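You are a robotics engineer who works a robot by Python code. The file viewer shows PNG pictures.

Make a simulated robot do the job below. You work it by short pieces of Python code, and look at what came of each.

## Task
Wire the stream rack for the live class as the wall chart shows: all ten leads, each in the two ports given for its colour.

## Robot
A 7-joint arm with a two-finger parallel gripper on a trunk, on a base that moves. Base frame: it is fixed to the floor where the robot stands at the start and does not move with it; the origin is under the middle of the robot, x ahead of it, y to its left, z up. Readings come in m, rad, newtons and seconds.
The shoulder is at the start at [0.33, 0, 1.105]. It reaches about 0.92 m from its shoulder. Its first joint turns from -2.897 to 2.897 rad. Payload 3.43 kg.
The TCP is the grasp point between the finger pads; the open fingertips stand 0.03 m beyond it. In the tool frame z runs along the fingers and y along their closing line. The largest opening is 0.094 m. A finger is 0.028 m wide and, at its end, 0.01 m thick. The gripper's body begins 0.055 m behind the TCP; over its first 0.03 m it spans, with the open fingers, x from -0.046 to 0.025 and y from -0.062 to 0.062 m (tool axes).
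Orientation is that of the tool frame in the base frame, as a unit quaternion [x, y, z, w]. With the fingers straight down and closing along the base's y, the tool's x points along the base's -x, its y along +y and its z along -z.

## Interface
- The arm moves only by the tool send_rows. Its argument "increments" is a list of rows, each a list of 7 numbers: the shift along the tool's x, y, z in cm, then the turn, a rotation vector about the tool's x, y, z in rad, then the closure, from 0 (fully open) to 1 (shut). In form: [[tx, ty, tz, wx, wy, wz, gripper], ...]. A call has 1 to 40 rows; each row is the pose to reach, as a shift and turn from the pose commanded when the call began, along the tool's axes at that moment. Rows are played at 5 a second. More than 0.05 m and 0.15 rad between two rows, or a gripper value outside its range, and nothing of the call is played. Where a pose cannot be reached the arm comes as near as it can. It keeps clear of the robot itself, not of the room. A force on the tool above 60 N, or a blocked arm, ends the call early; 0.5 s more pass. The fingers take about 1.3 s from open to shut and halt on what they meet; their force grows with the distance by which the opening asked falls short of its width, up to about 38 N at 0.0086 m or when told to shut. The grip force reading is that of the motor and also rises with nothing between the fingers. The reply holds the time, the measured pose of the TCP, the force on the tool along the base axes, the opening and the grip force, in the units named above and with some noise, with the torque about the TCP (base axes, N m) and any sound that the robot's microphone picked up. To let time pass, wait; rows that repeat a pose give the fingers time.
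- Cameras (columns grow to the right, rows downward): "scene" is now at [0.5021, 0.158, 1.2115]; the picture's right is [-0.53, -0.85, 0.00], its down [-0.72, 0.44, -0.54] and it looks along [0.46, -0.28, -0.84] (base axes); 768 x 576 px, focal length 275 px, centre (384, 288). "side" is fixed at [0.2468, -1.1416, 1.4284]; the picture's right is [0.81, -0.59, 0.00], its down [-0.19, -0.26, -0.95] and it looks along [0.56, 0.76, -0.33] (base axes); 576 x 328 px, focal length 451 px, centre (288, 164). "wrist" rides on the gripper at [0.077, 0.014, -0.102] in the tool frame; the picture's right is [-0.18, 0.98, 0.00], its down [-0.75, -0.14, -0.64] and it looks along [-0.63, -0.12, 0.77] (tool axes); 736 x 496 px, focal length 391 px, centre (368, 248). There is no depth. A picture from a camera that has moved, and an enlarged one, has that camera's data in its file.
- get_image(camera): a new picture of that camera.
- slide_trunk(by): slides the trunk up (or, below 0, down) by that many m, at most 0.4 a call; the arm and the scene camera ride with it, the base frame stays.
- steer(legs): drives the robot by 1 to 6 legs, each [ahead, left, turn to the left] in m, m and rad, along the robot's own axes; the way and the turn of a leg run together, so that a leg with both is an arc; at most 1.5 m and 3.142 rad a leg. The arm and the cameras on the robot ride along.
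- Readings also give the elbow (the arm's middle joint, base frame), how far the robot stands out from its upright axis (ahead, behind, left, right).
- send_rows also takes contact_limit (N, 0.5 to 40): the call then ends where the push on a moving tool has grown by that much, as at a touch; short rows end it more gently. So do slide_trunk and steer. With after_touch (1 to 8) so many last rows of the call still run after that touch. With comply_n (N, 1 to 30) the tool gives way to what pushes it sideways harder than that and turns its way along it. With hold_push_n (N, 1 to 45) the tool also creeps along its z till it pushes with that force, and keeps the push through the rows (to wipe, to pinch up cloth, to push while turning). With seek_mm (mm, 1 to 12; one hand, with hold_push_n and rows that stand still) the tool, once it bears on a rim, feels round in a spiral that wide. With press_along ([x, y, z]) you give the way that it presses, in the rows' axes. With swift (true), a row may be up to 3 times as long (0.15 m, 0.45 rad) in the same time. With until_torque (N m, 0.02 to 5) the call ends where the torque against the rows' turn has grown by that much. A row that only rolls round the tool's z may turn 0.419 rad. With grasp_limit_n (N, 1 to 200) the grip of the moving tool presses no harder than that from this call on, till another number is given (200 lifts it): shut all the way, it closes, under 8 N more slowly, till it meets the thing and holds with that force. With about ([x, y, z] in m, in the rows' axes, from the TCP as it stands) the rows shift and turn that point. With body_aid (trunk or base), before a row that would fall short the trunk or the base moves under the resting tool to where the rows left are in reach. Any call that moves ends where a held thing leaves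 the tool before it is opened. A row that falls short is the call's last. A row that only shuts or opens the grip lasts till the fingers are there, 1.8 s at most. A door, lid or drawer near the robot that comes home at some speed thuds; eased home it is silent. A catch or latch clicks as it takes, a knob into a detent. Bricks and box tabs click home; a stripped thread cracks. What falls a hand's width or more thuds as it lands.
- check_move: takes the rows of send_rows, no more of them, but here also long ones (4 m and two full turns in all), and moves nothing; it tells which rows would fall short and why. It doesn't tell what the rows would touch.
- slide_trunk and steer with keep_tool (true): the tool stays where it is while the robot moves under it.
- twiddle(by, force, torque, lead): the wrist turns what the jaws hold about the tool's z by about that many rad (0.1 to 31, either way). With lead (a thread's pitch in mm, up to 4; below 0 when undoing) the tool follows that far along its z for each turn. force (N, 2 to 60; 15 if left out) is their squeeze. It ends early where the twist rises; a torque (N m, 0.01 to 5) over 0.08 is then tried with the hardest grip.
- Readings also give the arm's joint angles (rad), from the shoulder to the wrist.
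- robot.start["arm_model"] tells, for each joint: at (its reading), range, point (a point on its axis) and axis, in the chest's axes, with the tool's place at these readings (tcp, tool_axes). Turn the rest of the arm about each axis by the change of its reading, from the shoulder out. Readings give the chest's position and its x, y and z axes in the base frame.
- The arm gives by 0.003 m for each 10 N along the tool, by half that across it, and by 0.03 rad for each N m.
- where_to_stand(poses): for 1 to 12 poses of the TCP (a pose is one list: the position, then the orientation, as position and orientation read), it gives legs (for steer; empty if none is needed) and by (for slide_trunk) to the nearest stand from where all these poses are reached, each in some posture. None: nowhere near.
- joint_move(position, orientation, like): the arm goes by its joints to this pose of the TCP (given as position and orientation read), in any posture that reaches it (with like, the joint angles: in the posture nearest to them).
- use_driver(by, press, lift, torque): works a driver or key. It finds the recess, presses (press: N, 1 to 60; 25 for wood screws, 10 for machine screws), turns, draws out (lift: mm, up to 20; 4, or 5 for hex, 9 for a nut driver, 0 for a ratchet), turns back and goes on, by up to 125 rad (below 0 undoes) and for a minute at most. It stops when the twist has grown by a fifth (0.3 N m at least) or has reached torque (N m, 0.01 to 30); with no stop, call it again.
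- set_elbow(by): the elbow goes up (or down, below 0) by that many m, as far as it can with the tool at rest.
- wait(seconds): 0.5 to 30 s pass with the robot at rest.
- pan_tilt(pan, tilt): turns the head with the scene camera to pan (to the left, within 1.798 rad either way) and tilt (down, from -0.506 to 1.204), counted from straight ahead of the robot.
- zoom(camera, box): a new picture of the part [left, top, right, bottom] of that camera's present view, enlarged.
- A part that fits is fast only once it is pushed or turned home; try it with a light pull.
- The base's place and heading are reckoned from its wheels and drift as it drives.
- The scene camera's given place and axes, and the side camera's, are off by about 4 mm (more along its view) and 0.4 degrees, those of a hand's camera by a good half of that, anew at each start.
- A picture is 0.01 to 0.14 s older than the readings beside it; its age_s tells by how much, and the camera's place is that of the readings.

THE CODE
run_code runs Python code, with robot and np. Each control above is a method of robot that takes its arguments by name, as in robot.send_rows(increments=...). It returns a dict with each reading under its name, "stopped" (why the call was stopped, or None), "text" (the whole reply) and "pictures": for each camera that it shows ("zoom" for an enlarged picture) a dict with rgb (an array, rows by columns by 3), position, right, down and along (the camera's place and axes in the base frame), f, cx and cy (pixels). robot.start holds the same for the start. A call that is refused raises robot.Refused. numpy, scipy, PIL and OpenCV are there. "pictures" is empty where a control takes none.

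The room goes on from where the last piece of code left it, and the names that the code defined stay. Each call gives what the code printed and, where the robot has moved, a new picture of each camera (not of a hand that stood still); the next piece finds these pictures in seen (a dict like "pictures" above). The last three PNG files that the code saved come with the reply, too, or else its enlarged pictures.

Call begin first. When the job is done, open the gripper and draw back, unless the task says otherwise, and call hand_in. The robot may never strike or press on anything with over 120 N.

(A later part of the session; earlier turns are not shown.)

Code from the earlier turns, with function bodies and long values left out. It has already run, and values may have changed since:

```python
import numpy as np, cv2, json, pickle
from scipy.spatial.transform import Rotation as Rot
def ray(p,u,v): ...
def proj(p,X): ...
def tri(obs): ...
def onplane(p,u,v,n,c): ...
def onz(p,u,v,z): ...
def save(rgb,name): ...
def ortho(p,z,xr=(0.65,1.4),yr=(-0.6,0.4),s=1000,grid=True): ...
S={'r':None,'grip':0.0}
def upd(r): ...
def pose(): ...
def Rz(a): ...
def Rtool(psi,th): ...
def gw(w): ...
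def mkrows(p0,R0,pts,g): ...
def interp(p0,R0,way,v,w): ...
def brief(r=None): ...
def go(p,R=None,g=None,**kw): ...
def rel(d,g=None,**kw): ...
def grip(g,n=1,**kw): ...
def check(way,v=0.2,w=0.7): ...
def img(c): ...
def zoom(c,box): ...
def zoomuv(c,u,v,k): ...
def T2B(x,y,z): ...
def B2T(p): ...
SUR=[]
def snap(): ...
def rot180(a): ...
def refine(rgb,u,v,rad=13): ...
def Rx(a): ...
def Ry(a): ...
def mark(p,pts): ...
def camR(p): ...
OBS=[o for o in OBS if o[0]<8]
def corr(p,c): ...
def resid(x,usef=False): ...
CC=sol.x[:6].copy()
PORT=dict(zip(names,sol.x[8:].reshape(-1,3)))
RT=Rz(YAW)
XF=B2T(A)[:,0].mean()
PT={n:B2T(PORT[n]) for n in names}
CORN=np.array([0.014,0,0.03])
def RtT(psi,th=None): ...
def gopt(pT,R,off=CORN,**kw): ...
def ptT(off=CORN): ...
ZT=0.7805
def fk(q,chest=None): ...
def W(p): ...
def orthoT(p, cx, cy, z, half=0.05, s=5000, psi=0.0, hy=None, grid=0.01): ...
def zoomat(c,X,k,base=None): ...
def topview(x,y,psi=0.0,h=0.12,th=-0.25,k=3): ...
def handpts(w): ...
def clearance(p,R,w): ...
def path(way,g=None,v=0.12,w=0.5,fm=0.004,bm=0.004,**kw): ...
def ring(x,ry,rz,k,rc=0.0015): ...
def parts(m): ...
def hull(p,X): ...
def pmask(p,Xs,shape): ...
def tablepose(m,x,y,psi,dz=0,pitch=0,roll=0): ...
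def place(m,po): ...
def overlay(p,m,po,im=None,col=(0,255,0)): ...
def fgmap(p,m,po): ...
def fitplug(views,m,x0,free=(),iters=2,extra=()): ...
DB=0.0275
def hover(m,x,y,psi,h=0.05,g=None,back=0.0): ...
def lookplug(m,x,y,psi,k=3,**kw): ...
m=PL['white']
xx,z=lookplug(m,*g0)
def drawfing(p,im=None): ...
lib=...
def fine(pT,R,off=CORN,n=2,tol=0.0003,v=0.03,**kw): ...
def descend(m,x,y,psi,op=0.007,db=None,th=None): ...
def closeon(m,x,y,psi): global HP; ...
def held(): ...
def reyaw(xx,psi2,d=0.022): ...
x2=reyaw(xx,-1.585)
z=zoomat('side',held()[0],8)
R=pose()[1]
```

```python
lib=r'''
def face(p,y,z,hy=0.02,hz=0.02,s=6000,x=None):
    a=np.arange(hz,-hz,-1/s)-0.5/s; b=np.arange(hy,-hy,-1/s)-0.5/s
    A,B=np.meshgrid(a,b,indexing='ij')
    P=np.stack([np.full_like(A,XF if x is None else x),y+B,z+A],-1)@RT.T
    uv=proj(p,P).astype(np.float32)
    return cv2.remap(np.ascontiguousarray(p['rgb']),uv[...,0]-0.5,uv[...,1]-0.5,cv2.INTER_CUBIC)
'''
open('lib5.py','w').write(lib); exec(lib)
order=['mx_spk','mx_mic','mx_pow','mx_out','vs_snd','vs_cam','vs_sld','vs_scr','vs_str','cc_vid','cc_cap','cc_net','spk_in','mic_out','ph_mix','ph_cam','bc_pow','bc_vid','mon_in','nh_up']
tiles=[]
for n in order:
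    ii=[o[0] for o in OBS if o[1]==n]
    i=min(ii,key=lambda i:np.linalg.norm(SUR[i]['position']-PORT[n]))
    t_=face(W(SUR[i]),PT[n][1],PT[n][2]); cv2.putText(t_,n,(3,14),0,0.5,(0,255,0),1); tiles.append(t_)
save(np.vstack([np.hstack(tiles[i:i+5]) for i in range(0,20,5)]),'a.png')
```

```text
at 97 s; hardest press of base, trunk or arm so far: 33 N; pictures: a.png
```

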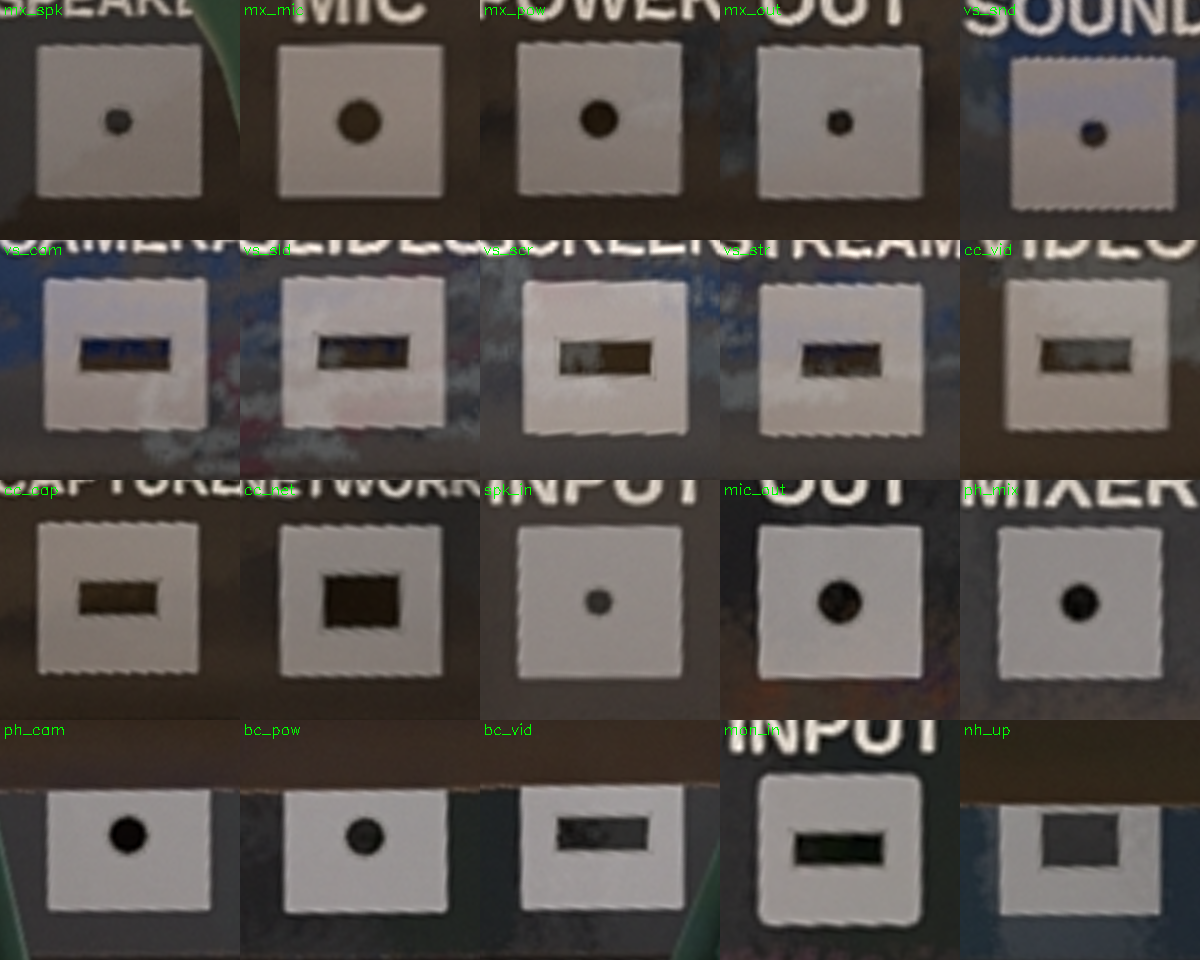

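```python
lib=r'''
def tipoff(m): return HP[0]+HP[1][:,0]*m['tl']
def Rins(roll=0.0,yaw=0.0,pitch=0.0): return RT@Rz(yaw)@Ry(-pitch)@Rx(roll)@HP[1].T
def tipT(m): return ptT(tipoff(m))
def wp(m,pT,R): return (T2B(*pT)-R@tipoff(m),R)
def st():
    r=S['r'];print('elbowT',B2T(r['elbow']),'chest z',r['chest position'][2])
'''
open('lib6.py','w').write(lib); exec(lib)
way=[wp(m,[1.0,-0.36,0.87],Rins(0,-1.2)),wp(m,[1.02,-0.15,0.88],Rins(0,0)),wp(m,[1.06,0.12,0.88],Rins(0.3,0))]
print(check(way+[wp(m,[1.16,0.304,0.8123],Rins(0.35))]))
path(way,v=0.1);brief();st()
```

```text
every row is in reach
p [1.0252 0.0199 0.9047] F [0.9, -0.4, 0.4] M [-0.01, 0.04, 0.01] w 0.0102 gf 38.1 q [ 0.56  1.37 -1.89  1.97  0.82 -1.07  1.71] stop None joints allow a turn about the tool's z of: [2.094, -5.411] | hardest press of base, trunk or arm so far: 33 N | stops so far: 1
elbowT [ 0.8206 -0.2579  1.1374] chest z 1.225
at 103 s; hardest press of base, trunk or arm so far: 33 N; pictures: scene, wrist, side
```

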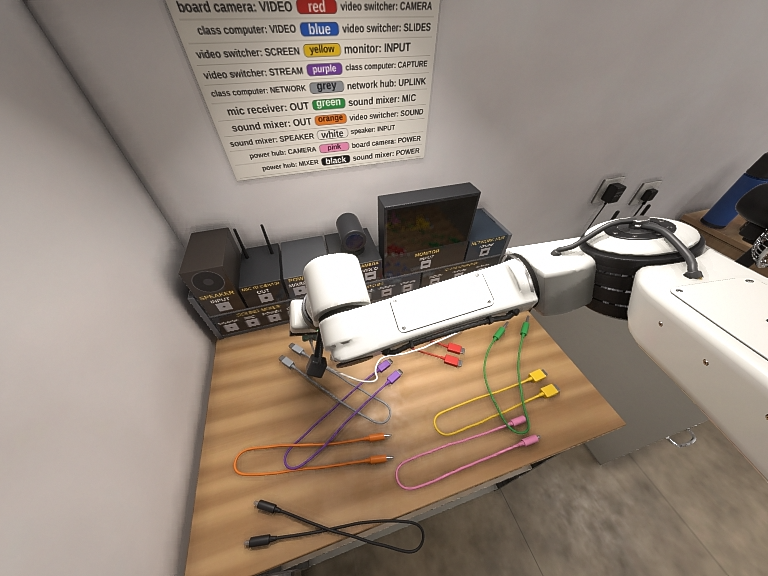

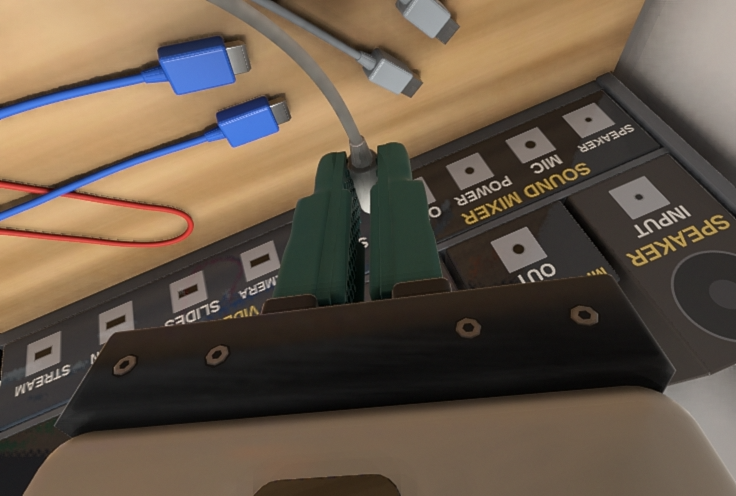

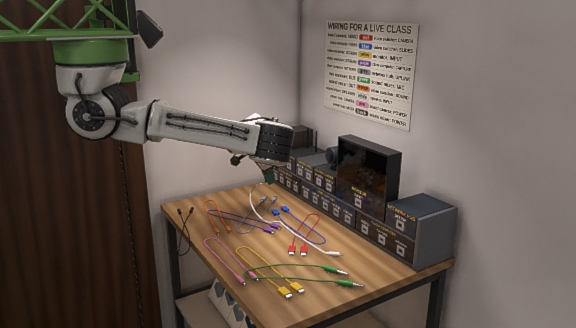

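```python
lib=r'''
HOLE={}
for n_ in ['mx_spk','mx_out','vs_snd','spk_in']: HOLE[n_]=('c',.0044,.0044)
for n_ in ['mx_mic','mic_out']: HOLE[n_]=('c',.0072,.0072)
for n_ in ['mx_pow','ph_mix','ph_cam','bc_pow']: HOLE[n_]=('c',.0063,.0063)
for n_ in ['vs_cam','vs_sld','vs_scr','cc_vid','bc_vid','mon_in']: HOLE[n_]=('r',.015,.0055)
for n_ in ['vs_str','cc_cap']: HOLE[n_]=('r',.013,.0054)
for n_ in ['cc_net','nh_up']: HOLE[n_]=('r',.0126,.009)
def template(n,s):
    k=4;H=int(round(.029*s));Wd=int(round(.031*s))
    z,y=np.mgrid[:H*k,:Wd*k];z=(z+.5)/k/s-H/2/s;y=(y+.5)/k/s-Wd/2/s
    h=HOLE[n];hole=(np.hypot(y,z)<h[1]/2) if h[0]=='c' else (abs(y)<h[1]/2)&(abs(z)<h[2]/2)
    T=((abs(y)<.0135)&(abs(z)<.0125)&~hole).astype(np.float32)
    return cv2.GaussianBlur(cv2.resize(T,(Wd,H),interpolation=cv2.INTER_AREA),(0,0),1.0)
def findport(p,n,rng=0.006,s=5000):
    y,z=PT[n][1:];H,Wd=p['rgb'].shape[:2]
    Cn=np.array([T2B(XF,y+a,z+b) for a in(-.014,.014) for b in(-.013,.013)])
    if ((Cn-p['position'])@p['along']<0.02).any(): return None
    c=proj(p,Cn)
    if c.min()<0 or c[:,0].max()>Wd or c[:,1].max()>H: return None
    F=face(p,y,z,.016+rng,.015+rng,s).astype(np.float32).mean(2)
    T=template(n,s);Rr=cv2.matchTemplate(F,T,cv2.TM_CCOEFF_NORMED)
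    i,j=np.unravel_index(Rr.argmax(),Rr.shape)
    if i in(0,Rr.shape[0]-1) or j in(0,Rr.shape[1]-1): return None
    sub=lambda a,b,c:0.5*(a-c)/(a-2*b+c)
    ii=i+sub(*Rr[i-1:i+2,j])+T.shape[0]/2; jj=j+sub(*Rr[i,j-1:j+2])+T.shape[1]/2
    return (.016+rng)-jj/s,(.015+rng)-ii/s,float(Rr.max())
def portoffs(p,thr=0.88,rng=0.006,pr=True):
    o={}
    for n in order:
        f=findport(p,n,rng)
        if f and f[2]>thr: o[n]=f
    if pr: print({n:(round(f[0]*1000,2),round(f[1]*1000,2),round(f[2],2)) for n,f in o.items()})
    return o
'''
open('lib7.py','w').write(lib); exec(lib)
Ri=Rins(0.35); P=PT['mx_spk']
path([wp(m,[1.11,0.27,0.85],Ri),wp(m,[XF-0.015,P[1]-0.022,P[2]+0.005],Ri)],v=0.08);upd(robot.wait(seconds=0.5));brief();st();print(tipT(m))
w1=W(img('wrist'));portoffs(w1,0.7)
z=zoomat('wrist',T2B(*P),2.5);portoffs(z,0.7);save(rot180(overlay(z,m,held())),'a.png')
z=zoomat('side',T2B(*P),8);portoffs(z,0.7,0.015); save(overlay(z,m,held()),'b.png')
z=zoomat('scene',T2B(*P),6);portoffs(z,0.7,0.015); save(overlay(z,m,held()),'c.png')
```

```text
p [1.1196 0.1725 0.8434] F [-0.3, 0.1, -0.7] M [-0.01, 0.01, -0.01] w 0.0102 gf 37.8 q [ 0.04  1.27 -1.82  1.27  0.95 -0.86  1.6 ] stop None mean force: [-0.16, 0.0, -0.31] | hardest press of base, trunk or arm so far: 33 N | stops so far: 1
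elbowT [ 0.8428 -0.0784  1.108 ] chest z 1.2247
[1.1403 0.281  0.8185]
{'mx_pow': (np.float64(0.23), np.float64(1.69), 0.91)}
{}
{'mx_spk': (np.float64(7.45), np.float64(2.12), 0.87), 'mx_mic': (np.float64(6.85), np.float64(2.25), 0.94), 'mx_pow': (np.float64(6.13), np.float64(2.74), 0.96), 'mx_out': (np.float64(5.5), np.float64(2.26), 0.96), 'mic_out': (np.float64(5.96), np.float64(1.68), 0.96), 'ph_mix': (np.float64(4.13), np.float64(2.23), 0.96), 'ph_cam': (np.float64(3.74), np.float64(2.18), 0.95)}
{}
at 107 s; hardest press of base, trunk or arm so far: 33 N; pictures: scene, wrist, side, a.png, b.png, c.png
```

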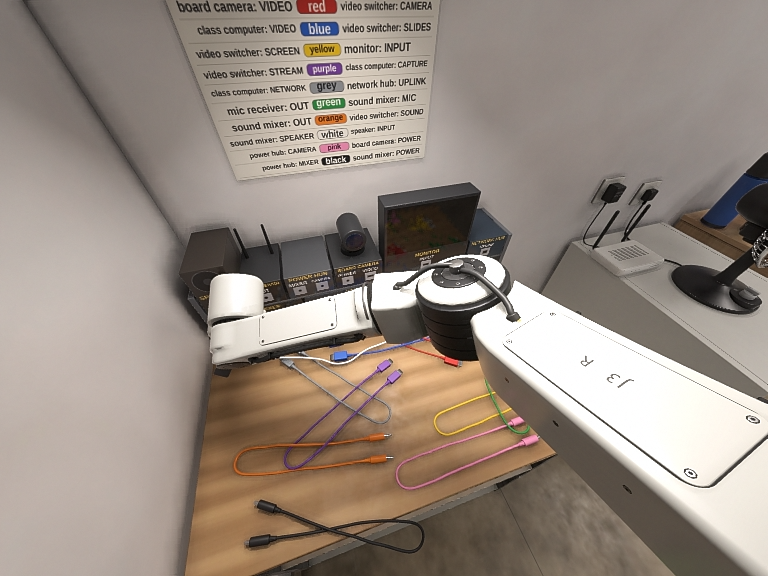

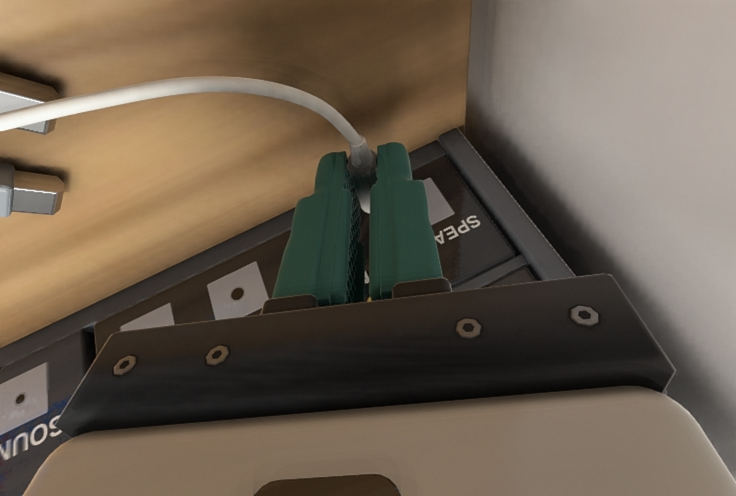

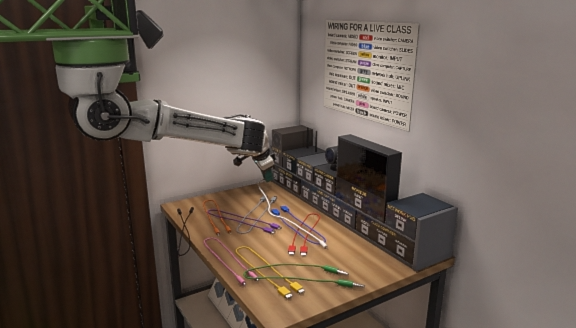

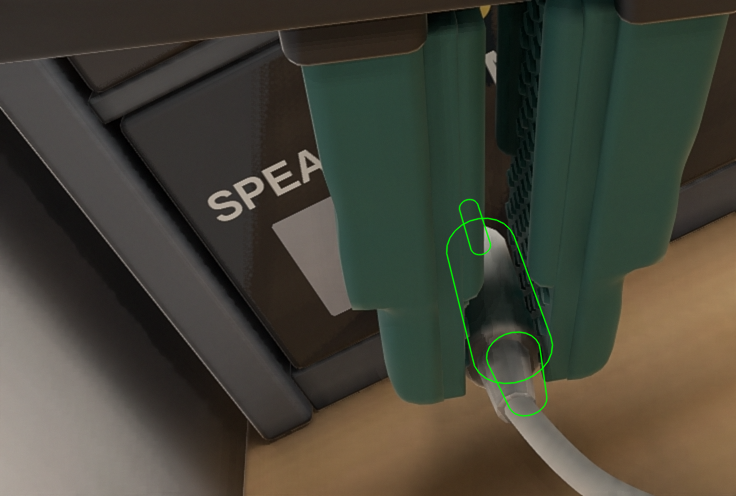

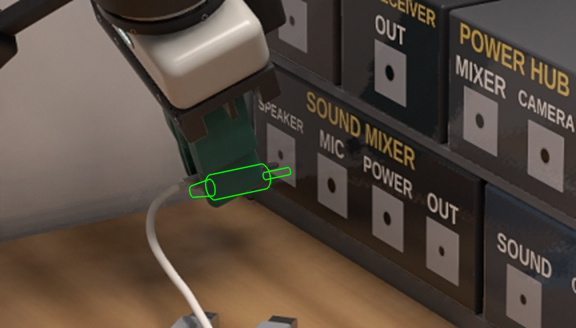

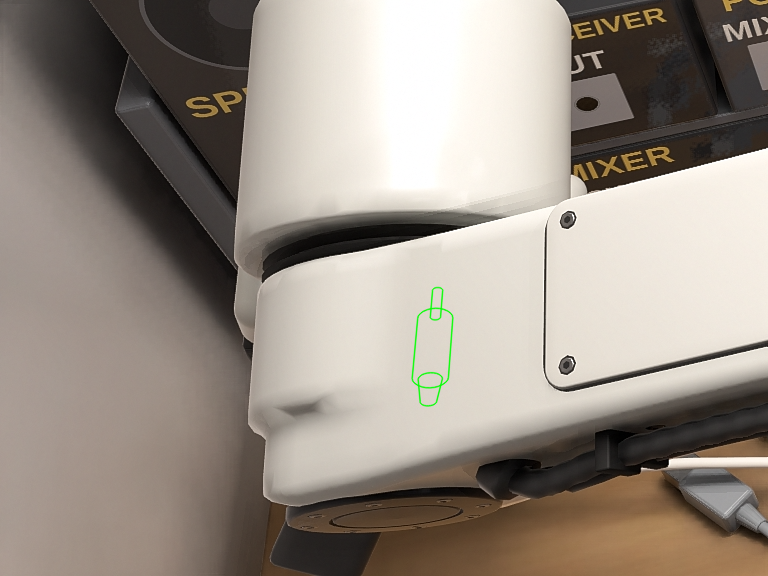

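```python
def finem(m,pT,R,**kw):
    r=fine(np.asarray(pT,float),R,tipoff(m),**kw); return r
def up(a,k): return cv2.resize(np.ascontiguousarray(a),None,fx=k,fy=k,interpolation=cv2.INTER_CUBIC)
def bright(a,g=0.6): return (255*(np.asarray(a)/255.)**g).astype(np.uint8)
finem(m,[XF-0.012,P[1],P[2]+0.0015],Ri,n=1);finem(m,[XF-0.004,P[1],P[2]+0.0015],Ri);upd(robot.wait(seconds=0.5));brief();print(tipT(m)-P)
w1=W(img('wrist'));portoffs(w1,0.6)
z=zoomat('side',T2B(P[0]-0.005,P[1]+0.007,P[2]),16);save(bright(up(z['rgb'],1.5)),'b.png')
```

```text
p [1.1318 0.1942 0.838 ] F [-0.8, 0.4, 0.0] M [0.0, 0.02, 0.01] w 0.0102 gf 37.9 q [-0.05  1.26 -1.79  1.13  0.99 -0.83  1.53] stop None mean force: [0.02, -0.29, -0.33] | hardest press of base, trunk or arm so far: 33 N | stops so far: 1
[-0.0025 -0.0002  0.0007]
{}
at 111 s; hardest press of base, trunk or arm so far: 33 N; pictures: scene, wrist, side, b.png
```

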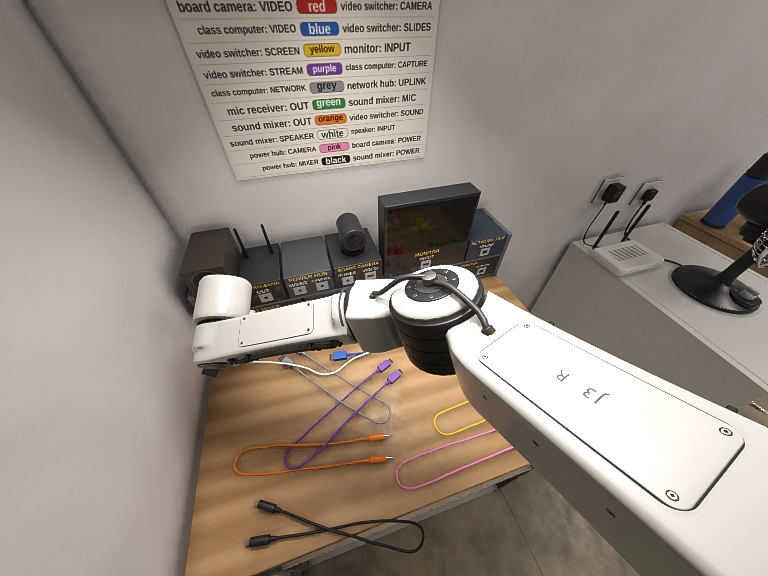

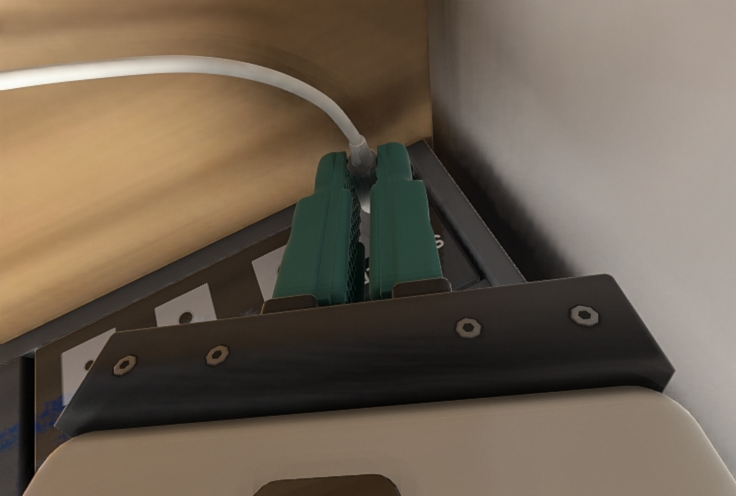

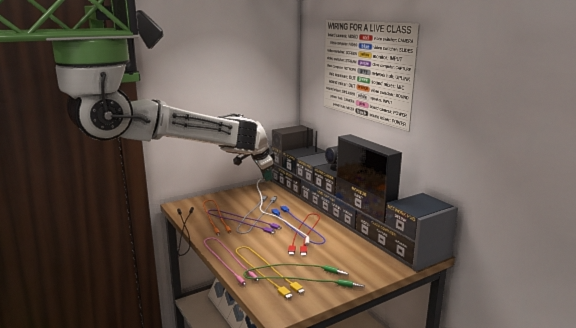

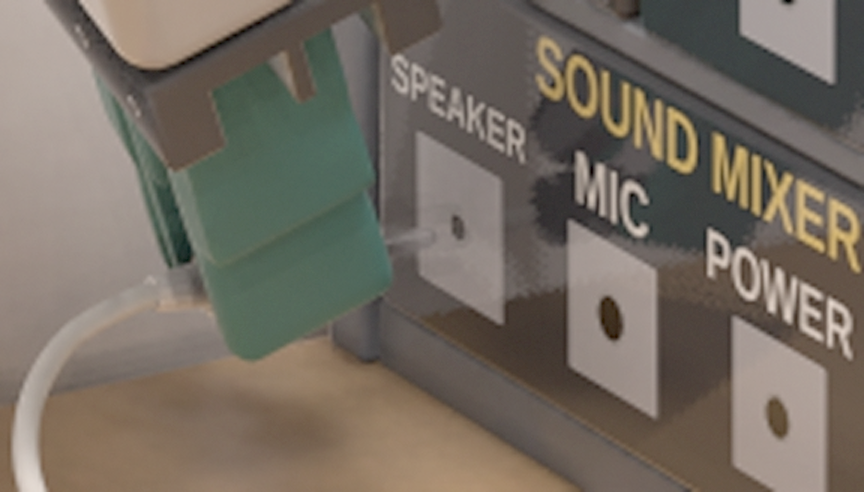

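```python
def step(dT,n=1,**kw):
    p,R=pose(); d=R.T@(RT@np.asarray(dT,float))*100
    return upd(robot.send_rows(increments=[[*(d*(i+1)/n).tolist(),0,0,0,S['grip']] for i in range(n)],**kw))
step([-0.008,0,0],2)
for d in [(0,0,0),(0,0,.001),(0,0,.001),(0,0,-.001),(0,0,-.001),(0,-.001,0),(0,-.001,0),(0,.001,0),(0,.001,0),(.002,0,0),(.002,0,0),(-.002,0,0)]:
    a=tipT(m);step(d);b=tipT(m);upd(robot.wait(seconds=0.5));c=tipT(m)
    print(np.array(d)*1000,np.round((b-a)*1000,2),np.round((c-a)*1000,2),S['r']['chest position'])
```

```text
[0 0 0] [-0.1  -0.01 -0.1 ] [0. 0. 0.] [0.4816, -0.1472, 1.2247]
[0. 0. 1.] [0.  0.  0.1] [0.19 0.12 0.5 ] [0.4816, -0.1472, 1.2247]
[0. 0. 1.] [-0.24  0.41  2.49] [-0.17  0.79  2.4 ] [0.4816, -0.1472, 1.2247]
[ 0.  0. -1.] [-0.52 -0.95 -1.6 ] [-0.33 -0.83 -2.1 ] [0.4816, -0.1472, 1.2247]
[ 0.  0. -1.] [-0.83  2.54 -0.4 ] [-0.82  2.44 -0.3 ] [0.4816, -0.1472, 1.2247]
[ 0. -1.  0.] [ 1.13 -2.51  0.5 ] [ 1.13 -2.51  0.6 ] [0.4816, -0.1472, 1.2247]
[ 0. -1.  0.] [-0.8  -2.28  0.8 ] [-0.68 -2.47  0.9 ] [0.4816, -0.1472, 1.2251]
[0. 1. 0.] [ 1.4   2.33 -1.1 ] [ 1.41  2.13 -1.1 ] [0.4816, -0.1472, 1.2251]
[0. 1. 0.] [ 0.2   0.02 -0.5 ] [-0.63 -0.86 -1.8 ] [0.4816, -0.1472, 1.2251]
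[2. 0. 0.] [2.41 2.22 1.4 ] [2.5  1.23 0.8 ] [0.4816, -0.1472, 1.2251]
[2. 0. 0.] [ 1.28 -0.3   0.34] [ 1.45 -0.47  0.5 ] [0.4816, -0.1472, 1.225]
[-2.  0.  0.] [-1.75  1.65  0.1 ] [-1.85  1.54 -0.1 ] [0.4816, -0.1472, 1.2251]
at 125 s; hardest press of base, trunk or arm so far: 33 N; pictures: scene, wrist, side
```

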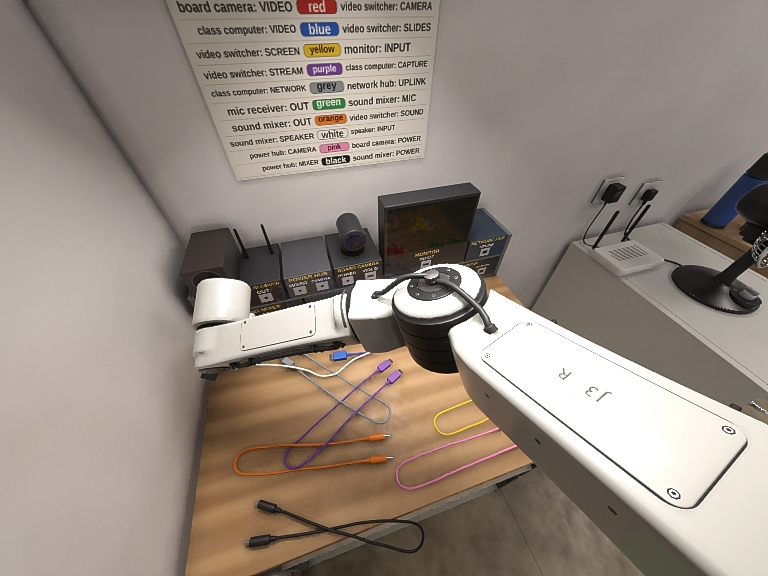

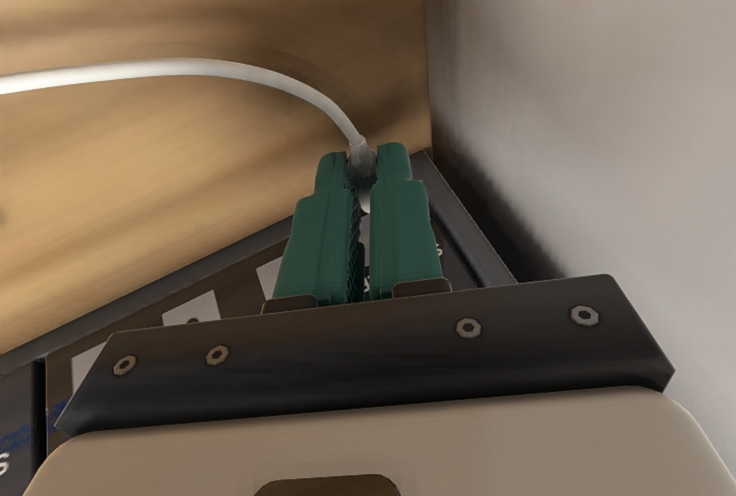

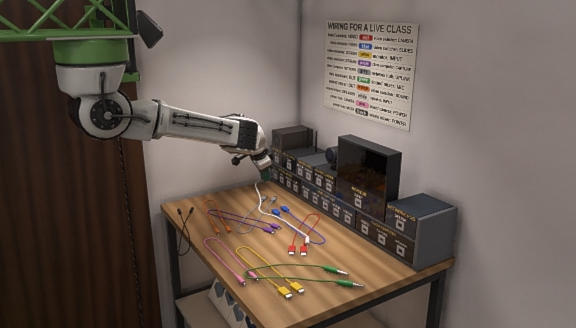

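```python
step([-0.012,0,0.004],3);upd(robot.wait(seconds=0.5))
ref=W(img('wrist')); a0=tipT(m)
def trueshift(ref,names_=('mx_pow','mx_out','vs_snd')):
    q=dict(ref);q['rgb']=img('wrist')['rgb']
    return {n:findport(q,n,0.007) for n in names_}
o0=trueshift(ref);print(o0)
cum=np.zeros(3)
for d in [(0,0,.001),(0,0,.001),(0,0,-.001),(0,0,-.001),(0,-.001,0),(0,-.001,0),(0,.001,0),(0,.001,0),(0,.0005,0),(0,0,-.0005)]:
    step(d);upd(robot.wait(seconds=0.5));cum+=d;o=trueshift(ref)
    print(cum*1000,'read',np.round((tipT(m)-a0)*1000,2),'seen',[np.round(-(np.array(o[n])-o0[n])[:2]*1000,2) for n in o if o[n] and o0[n] and o0[n][2]>.8],S['r']['joint angles'])
```

```text
{'mx_pow': (np.float64(0.0008965331438928852), np.float64(0.0016231857120990734), 0.45054298639297485), 'mx_out': (np.float64(-0.00456240530014038), np.float64(-0.004580697703361513), 0.16207347810268402), 'vs_snd': None}
[0. 0. 1.] read [0.2  0.02 0.5 ] seen [] [-0.016, 1.264, -1.803, 1.237, 0.932, -0.867, 1.618]
[0. 0. 2.] read [-0.37 -0.33  4.  ] seen [] [-0.01, 1.265, -1.801, 1.248, 0.93, -0.873, 1.62]
[0. 0. 1.] read [0.26 0.43 2.7 ] seen [] [-0.012, 1.265, -1.799, 1.243, 0.934, -0.871, 1.616]
[0. 0. 0.] read [ 0.81 -1.23  2.2 ] seen [] [-0.014, 1.264, -1.799, 1.237, 0.934, -0.867, 1.613]
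[ 0. -1.  0.] read [1.1 0.1 2. ] seen [] [-0.012, 1.262, -1.799, 1.239, 0.932, -0.867, 1.614]
[ 0. -2.  0.] read [ 0.66 -2.85  1.3 ] seen [] [-0.009, 1.262, -1.799, 1.241, 0.932, -0.869, 1.613]
[ 0. -1.  0.] read [ 1.79 -0.94  2.2 ] seen [] [-0.012, 1.262, -1.798, 1.239, 0.932, -0.869, 1.614]
[0. 0. 0.] read [ 1.79 -0.94  2.2 ] seen [] [-0.012, 1.262, -1.798, 1.241, 0.932, -0.869, 1.614]
[0.  0.5 0. ] read [0.11 1.01 2.1 ] seen [] [-0.016, 1.262, -1.796, 1.236, 0.932, -0.871, 1.614]
[ 0.   0.5 -0.5] read [-0.66 -0.46  2.1 ] seen [] [-0.014, 1.26, -1.798, 1.239, 0.93, -0.871, 1.614]
at 136 s; hardest press of base, trunk or arm so far: 33 N; pictures: scene, wrist, side
```

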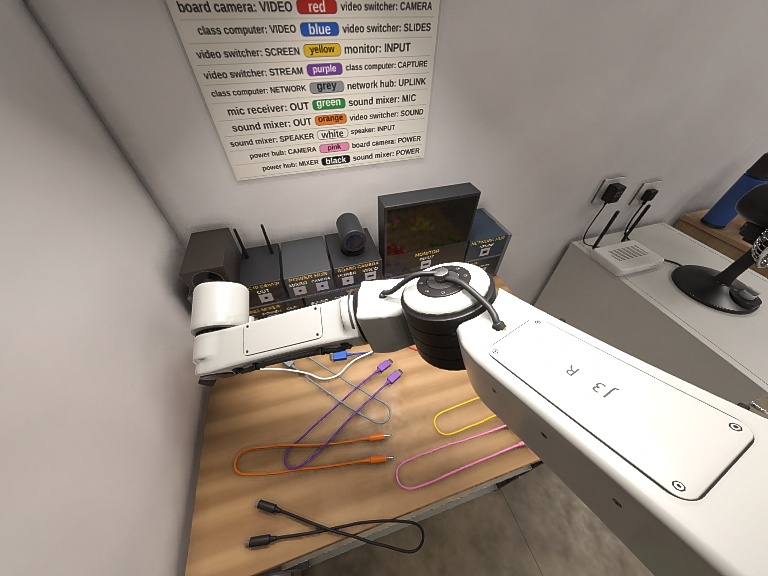

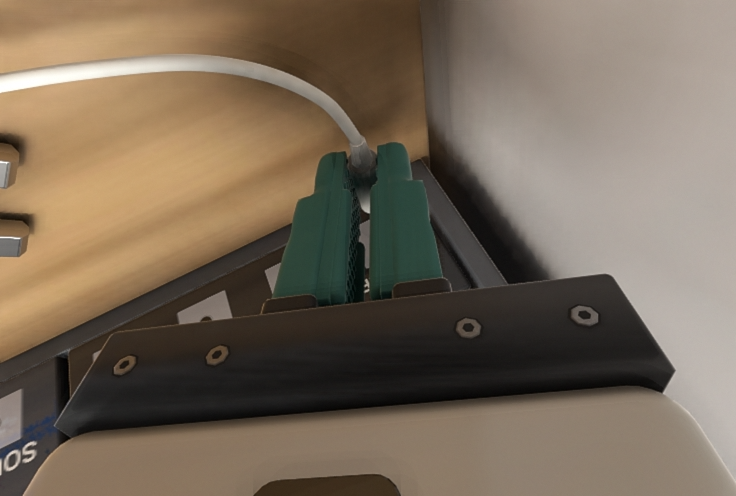

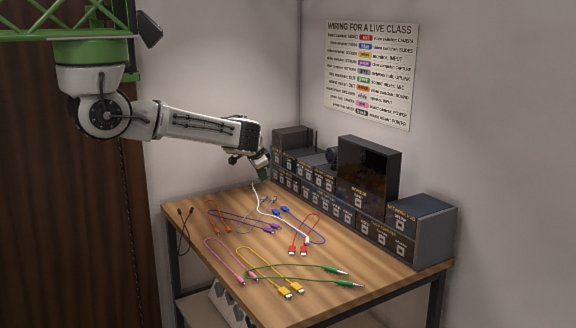

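```python
def patch(): return cv2.cvtColor(np.ascontiguousarray(zoom('wrist',[150,230,300,331])['rgb']),cv2.COLOR_RGB2GRAY).astype(np.float32)
def track(a,b,box):
    T=a[box[1]:box[3],box[0]:box[2]];Rr=cv2.matchTemplate(b,T,cv2.TM_CCOEFF_NORMED);i,j=np.unravel_index(Rr.argmax(),Rr.shape)
    return j-box[0],i-box[1],Rr.max()
a=patch();a0=tipT(m);cum=np.zeros(3);pc=W(img('wrist'));X0=onplane(pc,212,290,RT[:,0],XF)
for d in [(0,0,.001),(0,0,.001),(0,0,-.001),(0,0,-.001),(0,-.001,0),(0,-.001,0),(0,.001,0),(0,.001,0),(0,.0005,0),(0,0,-.0005)]:
    step(d);upd(robot.wait(seconds=0.5));cum+=d;du,dv,q=track(a,patch(),(230,230,400,370))
    X=onplane(pc,212+du/4.907,290+dv/4.907,RT[:,0],XF)
    print(cum*1000,'read',np.round((tipT(m)-a0)*1000,2),'seen',np.round(B2T(X0-X)*1000,2),round(q,2))
```

```text
[0. 0. 1.] read [0.18 1.32 0.  ] seen [0.   0.21 0.62] 1.0
[0. 0. 2.] read [0.77 0.37 0.8 ] seen [0.   0.6  1.99] 1.0
[0. 0. 1.] read [ 1.49  1.34 -0.2 ] seen [-0.    0.57  0.56] 1.0
[0. 0. 0.] read [ 0.38  0.23 -1.5 ] seen [-0.    0.42 -0.29] 1.0
[ 0. -1.  0.] read [ 0.77 -0.73  0.1 ] seen [ 0.   -0.94  0.02] 1.0
[ 0. -2.  0.] read [ 0.82 -2.44 -1.3 ] seen [-0.   -1.84 -0.59] 1.0
[ 0. -1.  0.] read [-0.13  0.29 -2.2 ] seen [ 0.   -0.73 -0.38] 1.0
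[0. 0. 0.] read [ 0.97  2.6  -1.7 ] seen [-0.    0.6  -0.58] 1.0
[0.  0.5 0. ] read [ 0.62  3.17 -1.4 ] seen [-0.    1.82 -0.83] 1.0
[ 0.   0.5 -0.5] read [ 0.81  3.29 -1.9 ] seen [-0.    2.02 -1.23] 1.0
at 148 s; hardest press of base, trunk or arm so far: 33 N; pictures: scene, wrist, side, 267_zoom.png, 270_zoom.png, 273_zoom.png
```

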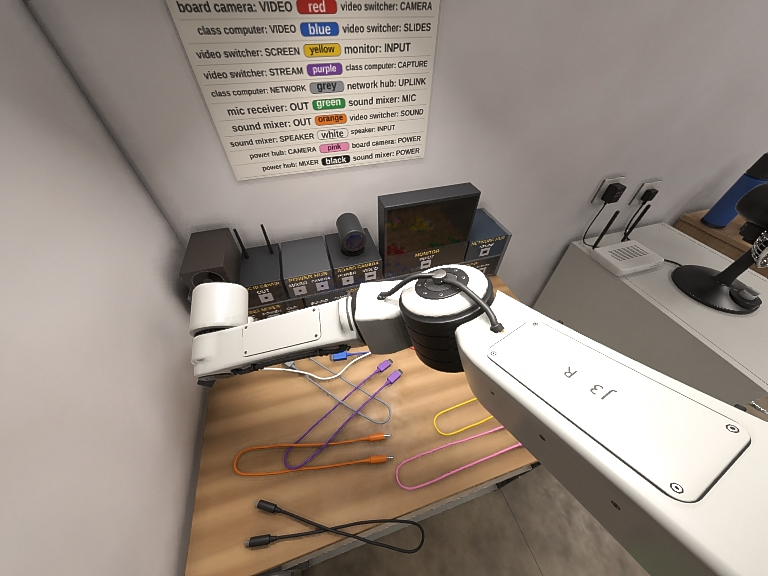

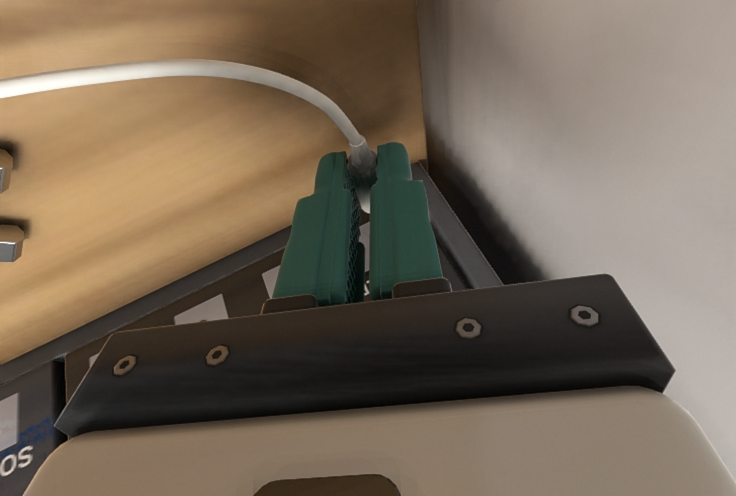

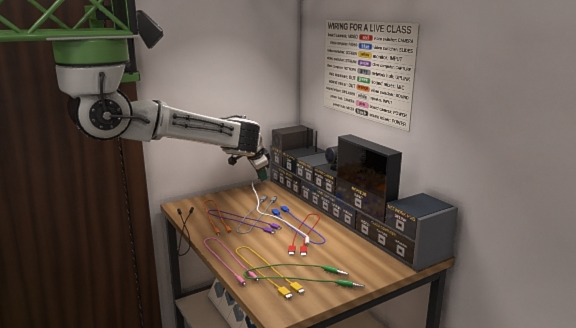

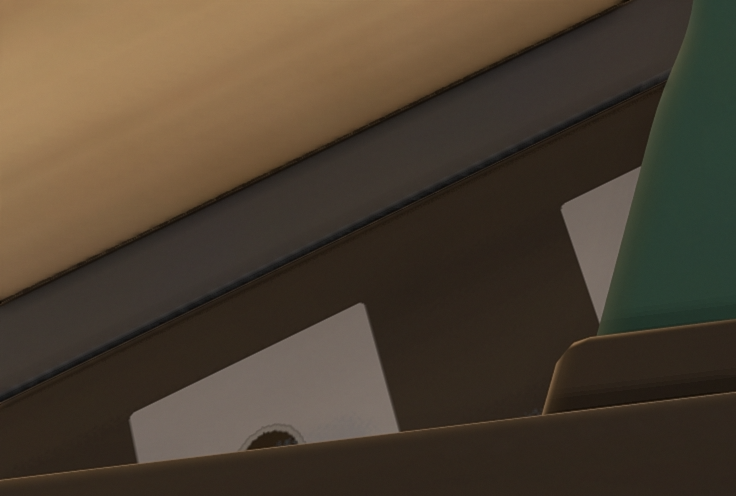

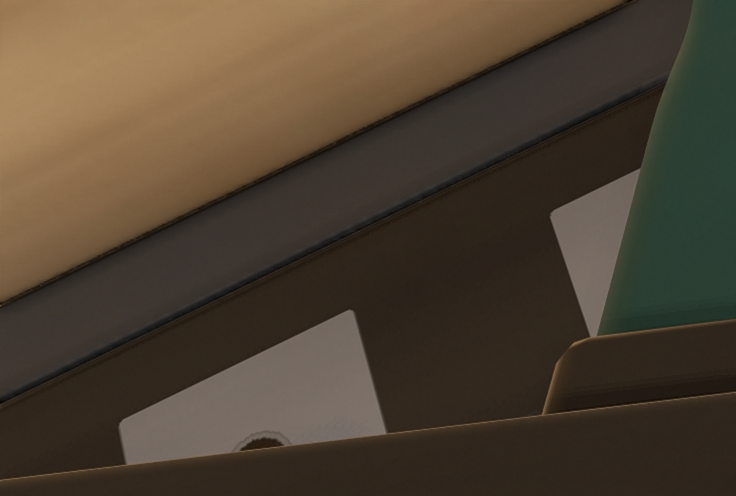

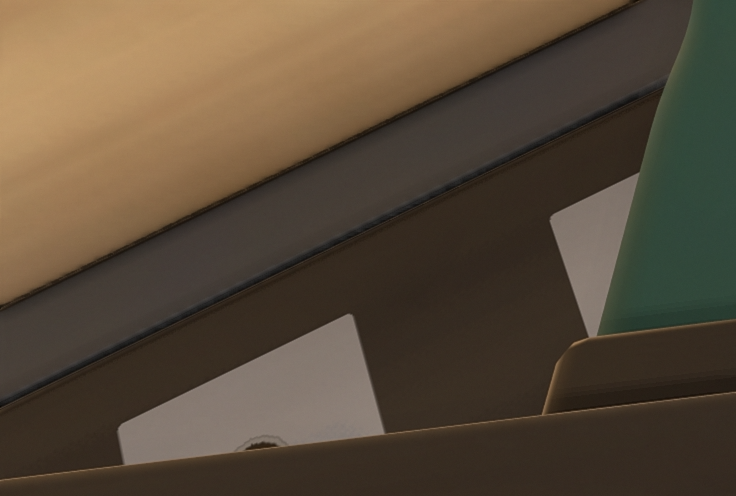

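```python
lib=r'''
def rawpose():
    r=S['r']; return np.array(r['position'],float), Rot.from_quat(r['orientation']).as_matrix()
def reinit(): S['p'],S['R']=rawpose(); S['n']=1
def pose(): return S['p'].copy(),S['R'].copy()
def blend():
    p,R=rawpose()
    if np.linalg.norm(p-S['p'])>0.006 and np.linalg.norm(S['r']['contact_force'])<3:
        print('filter reset',B2T(p-S['p'])); reinit(); return
    S['n']=min(S['n']+1,5);k=1/S['n']
    S['p']=S['p']+k*(p-S['p']); S['R']=S['R']@Rot.from_rotvec(k*Rot.from_matrix(S['R'].T@R).as_rotvec()).as_matrix()
def send(rows,**kw):
    p0,R0=pose(); r=upd(robot.send_rows(increments=rows,**kw)); S['grip']=rows[-1][6]
    A=np.array(rows,float); free=np.linalg.norm(r['contact_force'])<2.5
    if any(k in kw for k in('comply_n','hold_push_n')): reinit(); return r
    if r['stopped']:
        if 'row\'s line' in r['stopped']:
            pts=np.vstack([p0,p0+A[:,:3]@R0.T/100]);rv=np.vstack([np.zeros(3),A[:,3:6]]);q=rawpose()[0];best=None
            for i in range(len(A)):
                d=pts[i+1]-pts[i];s=np.clip((q-pts[i])@d/max(d@d,1e-12),0,1);x=pts[i]+s*d;e=np.linalg.norm(x-q)
                if best is None or e<best[0]: best=(e,x,rv[i]+s*(rv[i+1]-rv[i]))
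            S['p']=best[1];S['R']=R0@Rot.from_rotvec(best[2]).as_matrix()
        else: reinit()
    else:
        S['p']=p0+R0@A[-1,:3]/100;S['R']=R0@Rot.from_rotvec(A[-1,3:6]).as_matrix()
        if np.linalg.norm(A[-1,:3])>5: S['n']=min(S['n'],3)
        if free and np.abs(A[-1,:6]).max()>1e-6 and not S.get('hold'): blend()
    return r
def _path(way,g=None,v=0.12,w=0.5,**kw):
    if g is None: g=S['grip']
    p0,R0=pose(); pts=interp(p0,R0,way,v,w)
    while pts:
        n=0
        while n<min(40,len(pts)) and np.linalg.norm(Rot.from_matrix(R0.T@pts[n][1]).as_rotvec())<2.8 : n+=1
        ch,pts=pts[:n],pts[n:]
        r=send(mkrows(p0,R0,ch,g),**kw)
        if r['stopped']: break
        p0,R0=pose()
    return r
def grip(g,n=1,**kw): return send([[0,0,0,0,0,0,float(g)]]*n,**kw)
def step(dT,n=1,**kw):
    p,R=pose(); d=R.T@(RT@np.asarray(dT,float))*100
    return send([[*(d*(i+1)/n).tolist(),0,0,0,S['grip']] for i in range(n)],**kw)
def wait(t=0.5): return upd(robot.wait(seconds=t))
def W(p):
    P,R=pose();q=dict(p);q['position']=P+R@CAMP;q['right'],q['down'],q['along']=(R@CAMR).T;return q
def meanF(t=0.6):
    r=wait(t); import re
    return B2T(np.array(eval(re.search(r'mean force: (\[.*?\])',r['text']).group(1))))
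'''
ps=[];Rs=[]
for s in SUR:
    c=corr(s,CC);P_,R_=s['tcp'];ps.append(R_.T@(c['position']-P_));Rs.append(R_.T@camR(c))
CAMP=np.mean(ps,0);CAMR=Rot.from_matrix(Rs).mean().as_matrix();print(CAMP,np.std(ps,0),CAMR)
open('lib8.py','w').write(lib); exec(lib)
reinit()
finem(m,[XF-0.03,P[1]-0.02,P[2]+0.015],Ri,n=1);wait();print(portoffs(W(img('wrist'))))
finem(m,[XF-0.02,P[1]-0.02,P[2]+0.008],Ri,n=1);wait();print(portoffs(W(img('wrist'))))
finem(m,[XF-0.012,P[1]-0.01,P[2]+0.002],Ri,n=1)
finem(m,[XF-0.008,P[1],P[2]+0.001],Ri,n=1)
finem(m,[XF-0.003,P[1],P[2]+0.001],Ri,n=1);wait();print(tipT(m)-P,meanF())
z=zoomat('side',T2B(P[0]-0.005,P[1]+0.007,P[2]),24);save(bright(up(z['rgb'],1.5)),'b.png')
```

```text
[ 0.0771  0.0174 -0.1055] [0.0009 0.0011 0.0006] [[-0.184  -0.7571 -0.6269]
 [ 0.9828 -0.1336 -0.1271]
 [ 0.0125 -0.6395  0.7687]]
{'mx_pow': (np.float64(0.54), np.float64(1.56), 0.88), 'vs_snd': (np.float64(0.14), np.float64(1.55), 0.96)}
{'mx_pow': (np.float64(0.0005423564434051502), np.float64(0.0015607824385166155), 0.8838012218475342), 'vs_snd': (np.float64(0.00014345532357692634), np.float64(0.001554977679252622), 0.9560680985450745)}
{}
{}
[-0.0029 -0.0002  0.0007] [ 0.3444 -0.4812 -0.37  ]
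at 155 s; hardest press of base, trunk or arm so far: 33 N; pictures: scene, wrist, side, b.png
```

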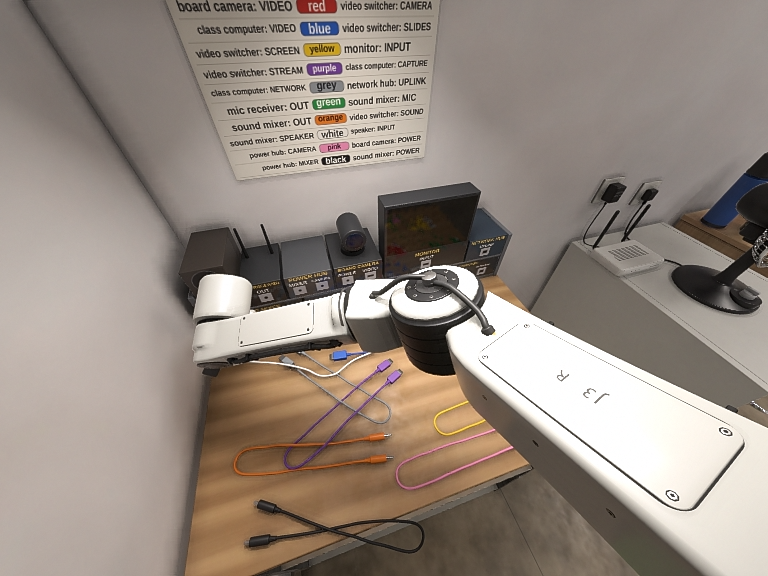

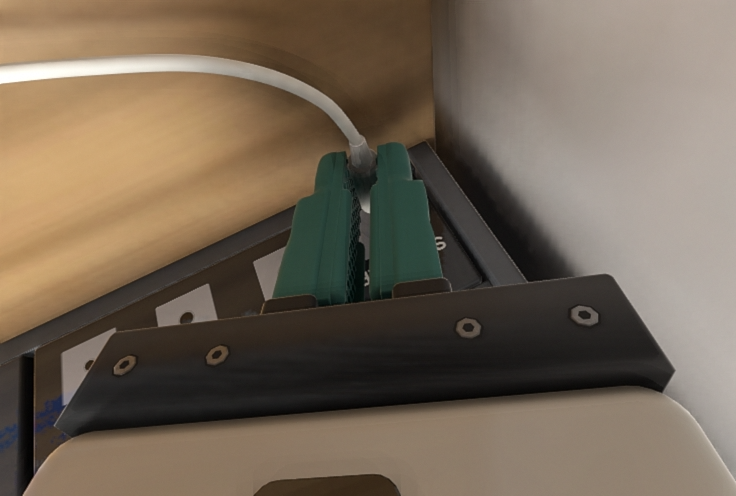

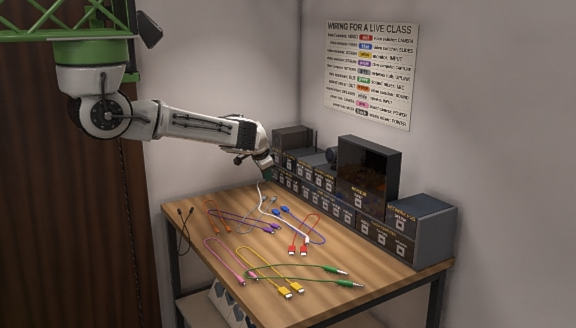

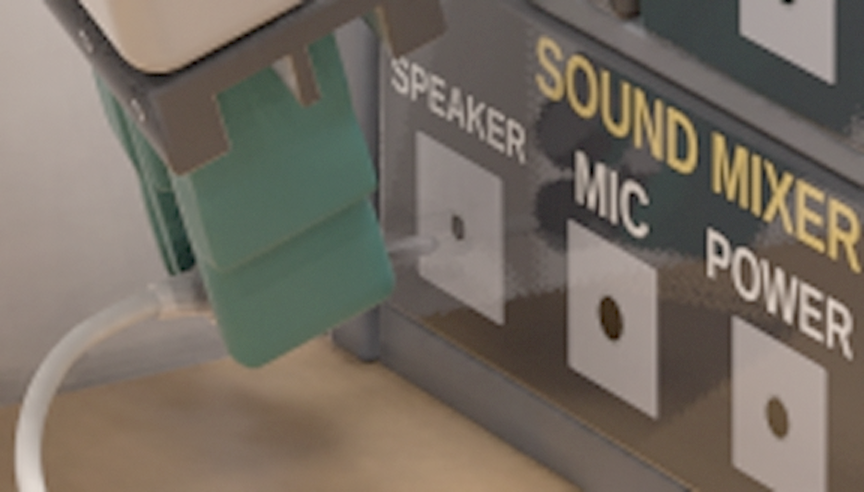

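```python
S['hold']=True
step([0,0.0004,0.0018]);
r=step([0.012,0,0],12,contact_limit=4);brief();print(tipT(m)-P,B2T(rawpose()[0]-pose()[0]),meanF())
z=zoomat('side',T2B(P[0]-0.005,P[1]+0.007,P[2]),16);save(bright(up(z['rgb'],1.5)),'b.png')
```

```text
p [1.1371 0.1931 0.8406] F [-1.6, -3.0, -0.5] M [-0.02, 0.08, 0.0] w 0.0102 gf 38.3 q [-0.07  1.26 -1.77  1.1   1.02 -0.84  1.49] stop stopped in row 8: the force on the tool changed by as much as was asked; the commanded pose now lies on the row's line, as far along as the tool got joints allow a turn about the tool's z of: [1.92, -4.712] | hardest press of base, trunk or arm so far: 33 N | stops so far: 1 | stopped in row 8: the force on the tool changed by as much as was asked; the commanded pose now lies on the row's line, as far along as the tool got
[0.0028 0.0002 0.0025] [-0.     -0.001   0.0007] [-1.9863 -1.4734 -0.81  ]
at 158 s; hardest press of base, trunk or arm so far: 33 N; pictures: scene, wrist, side, b.png
```

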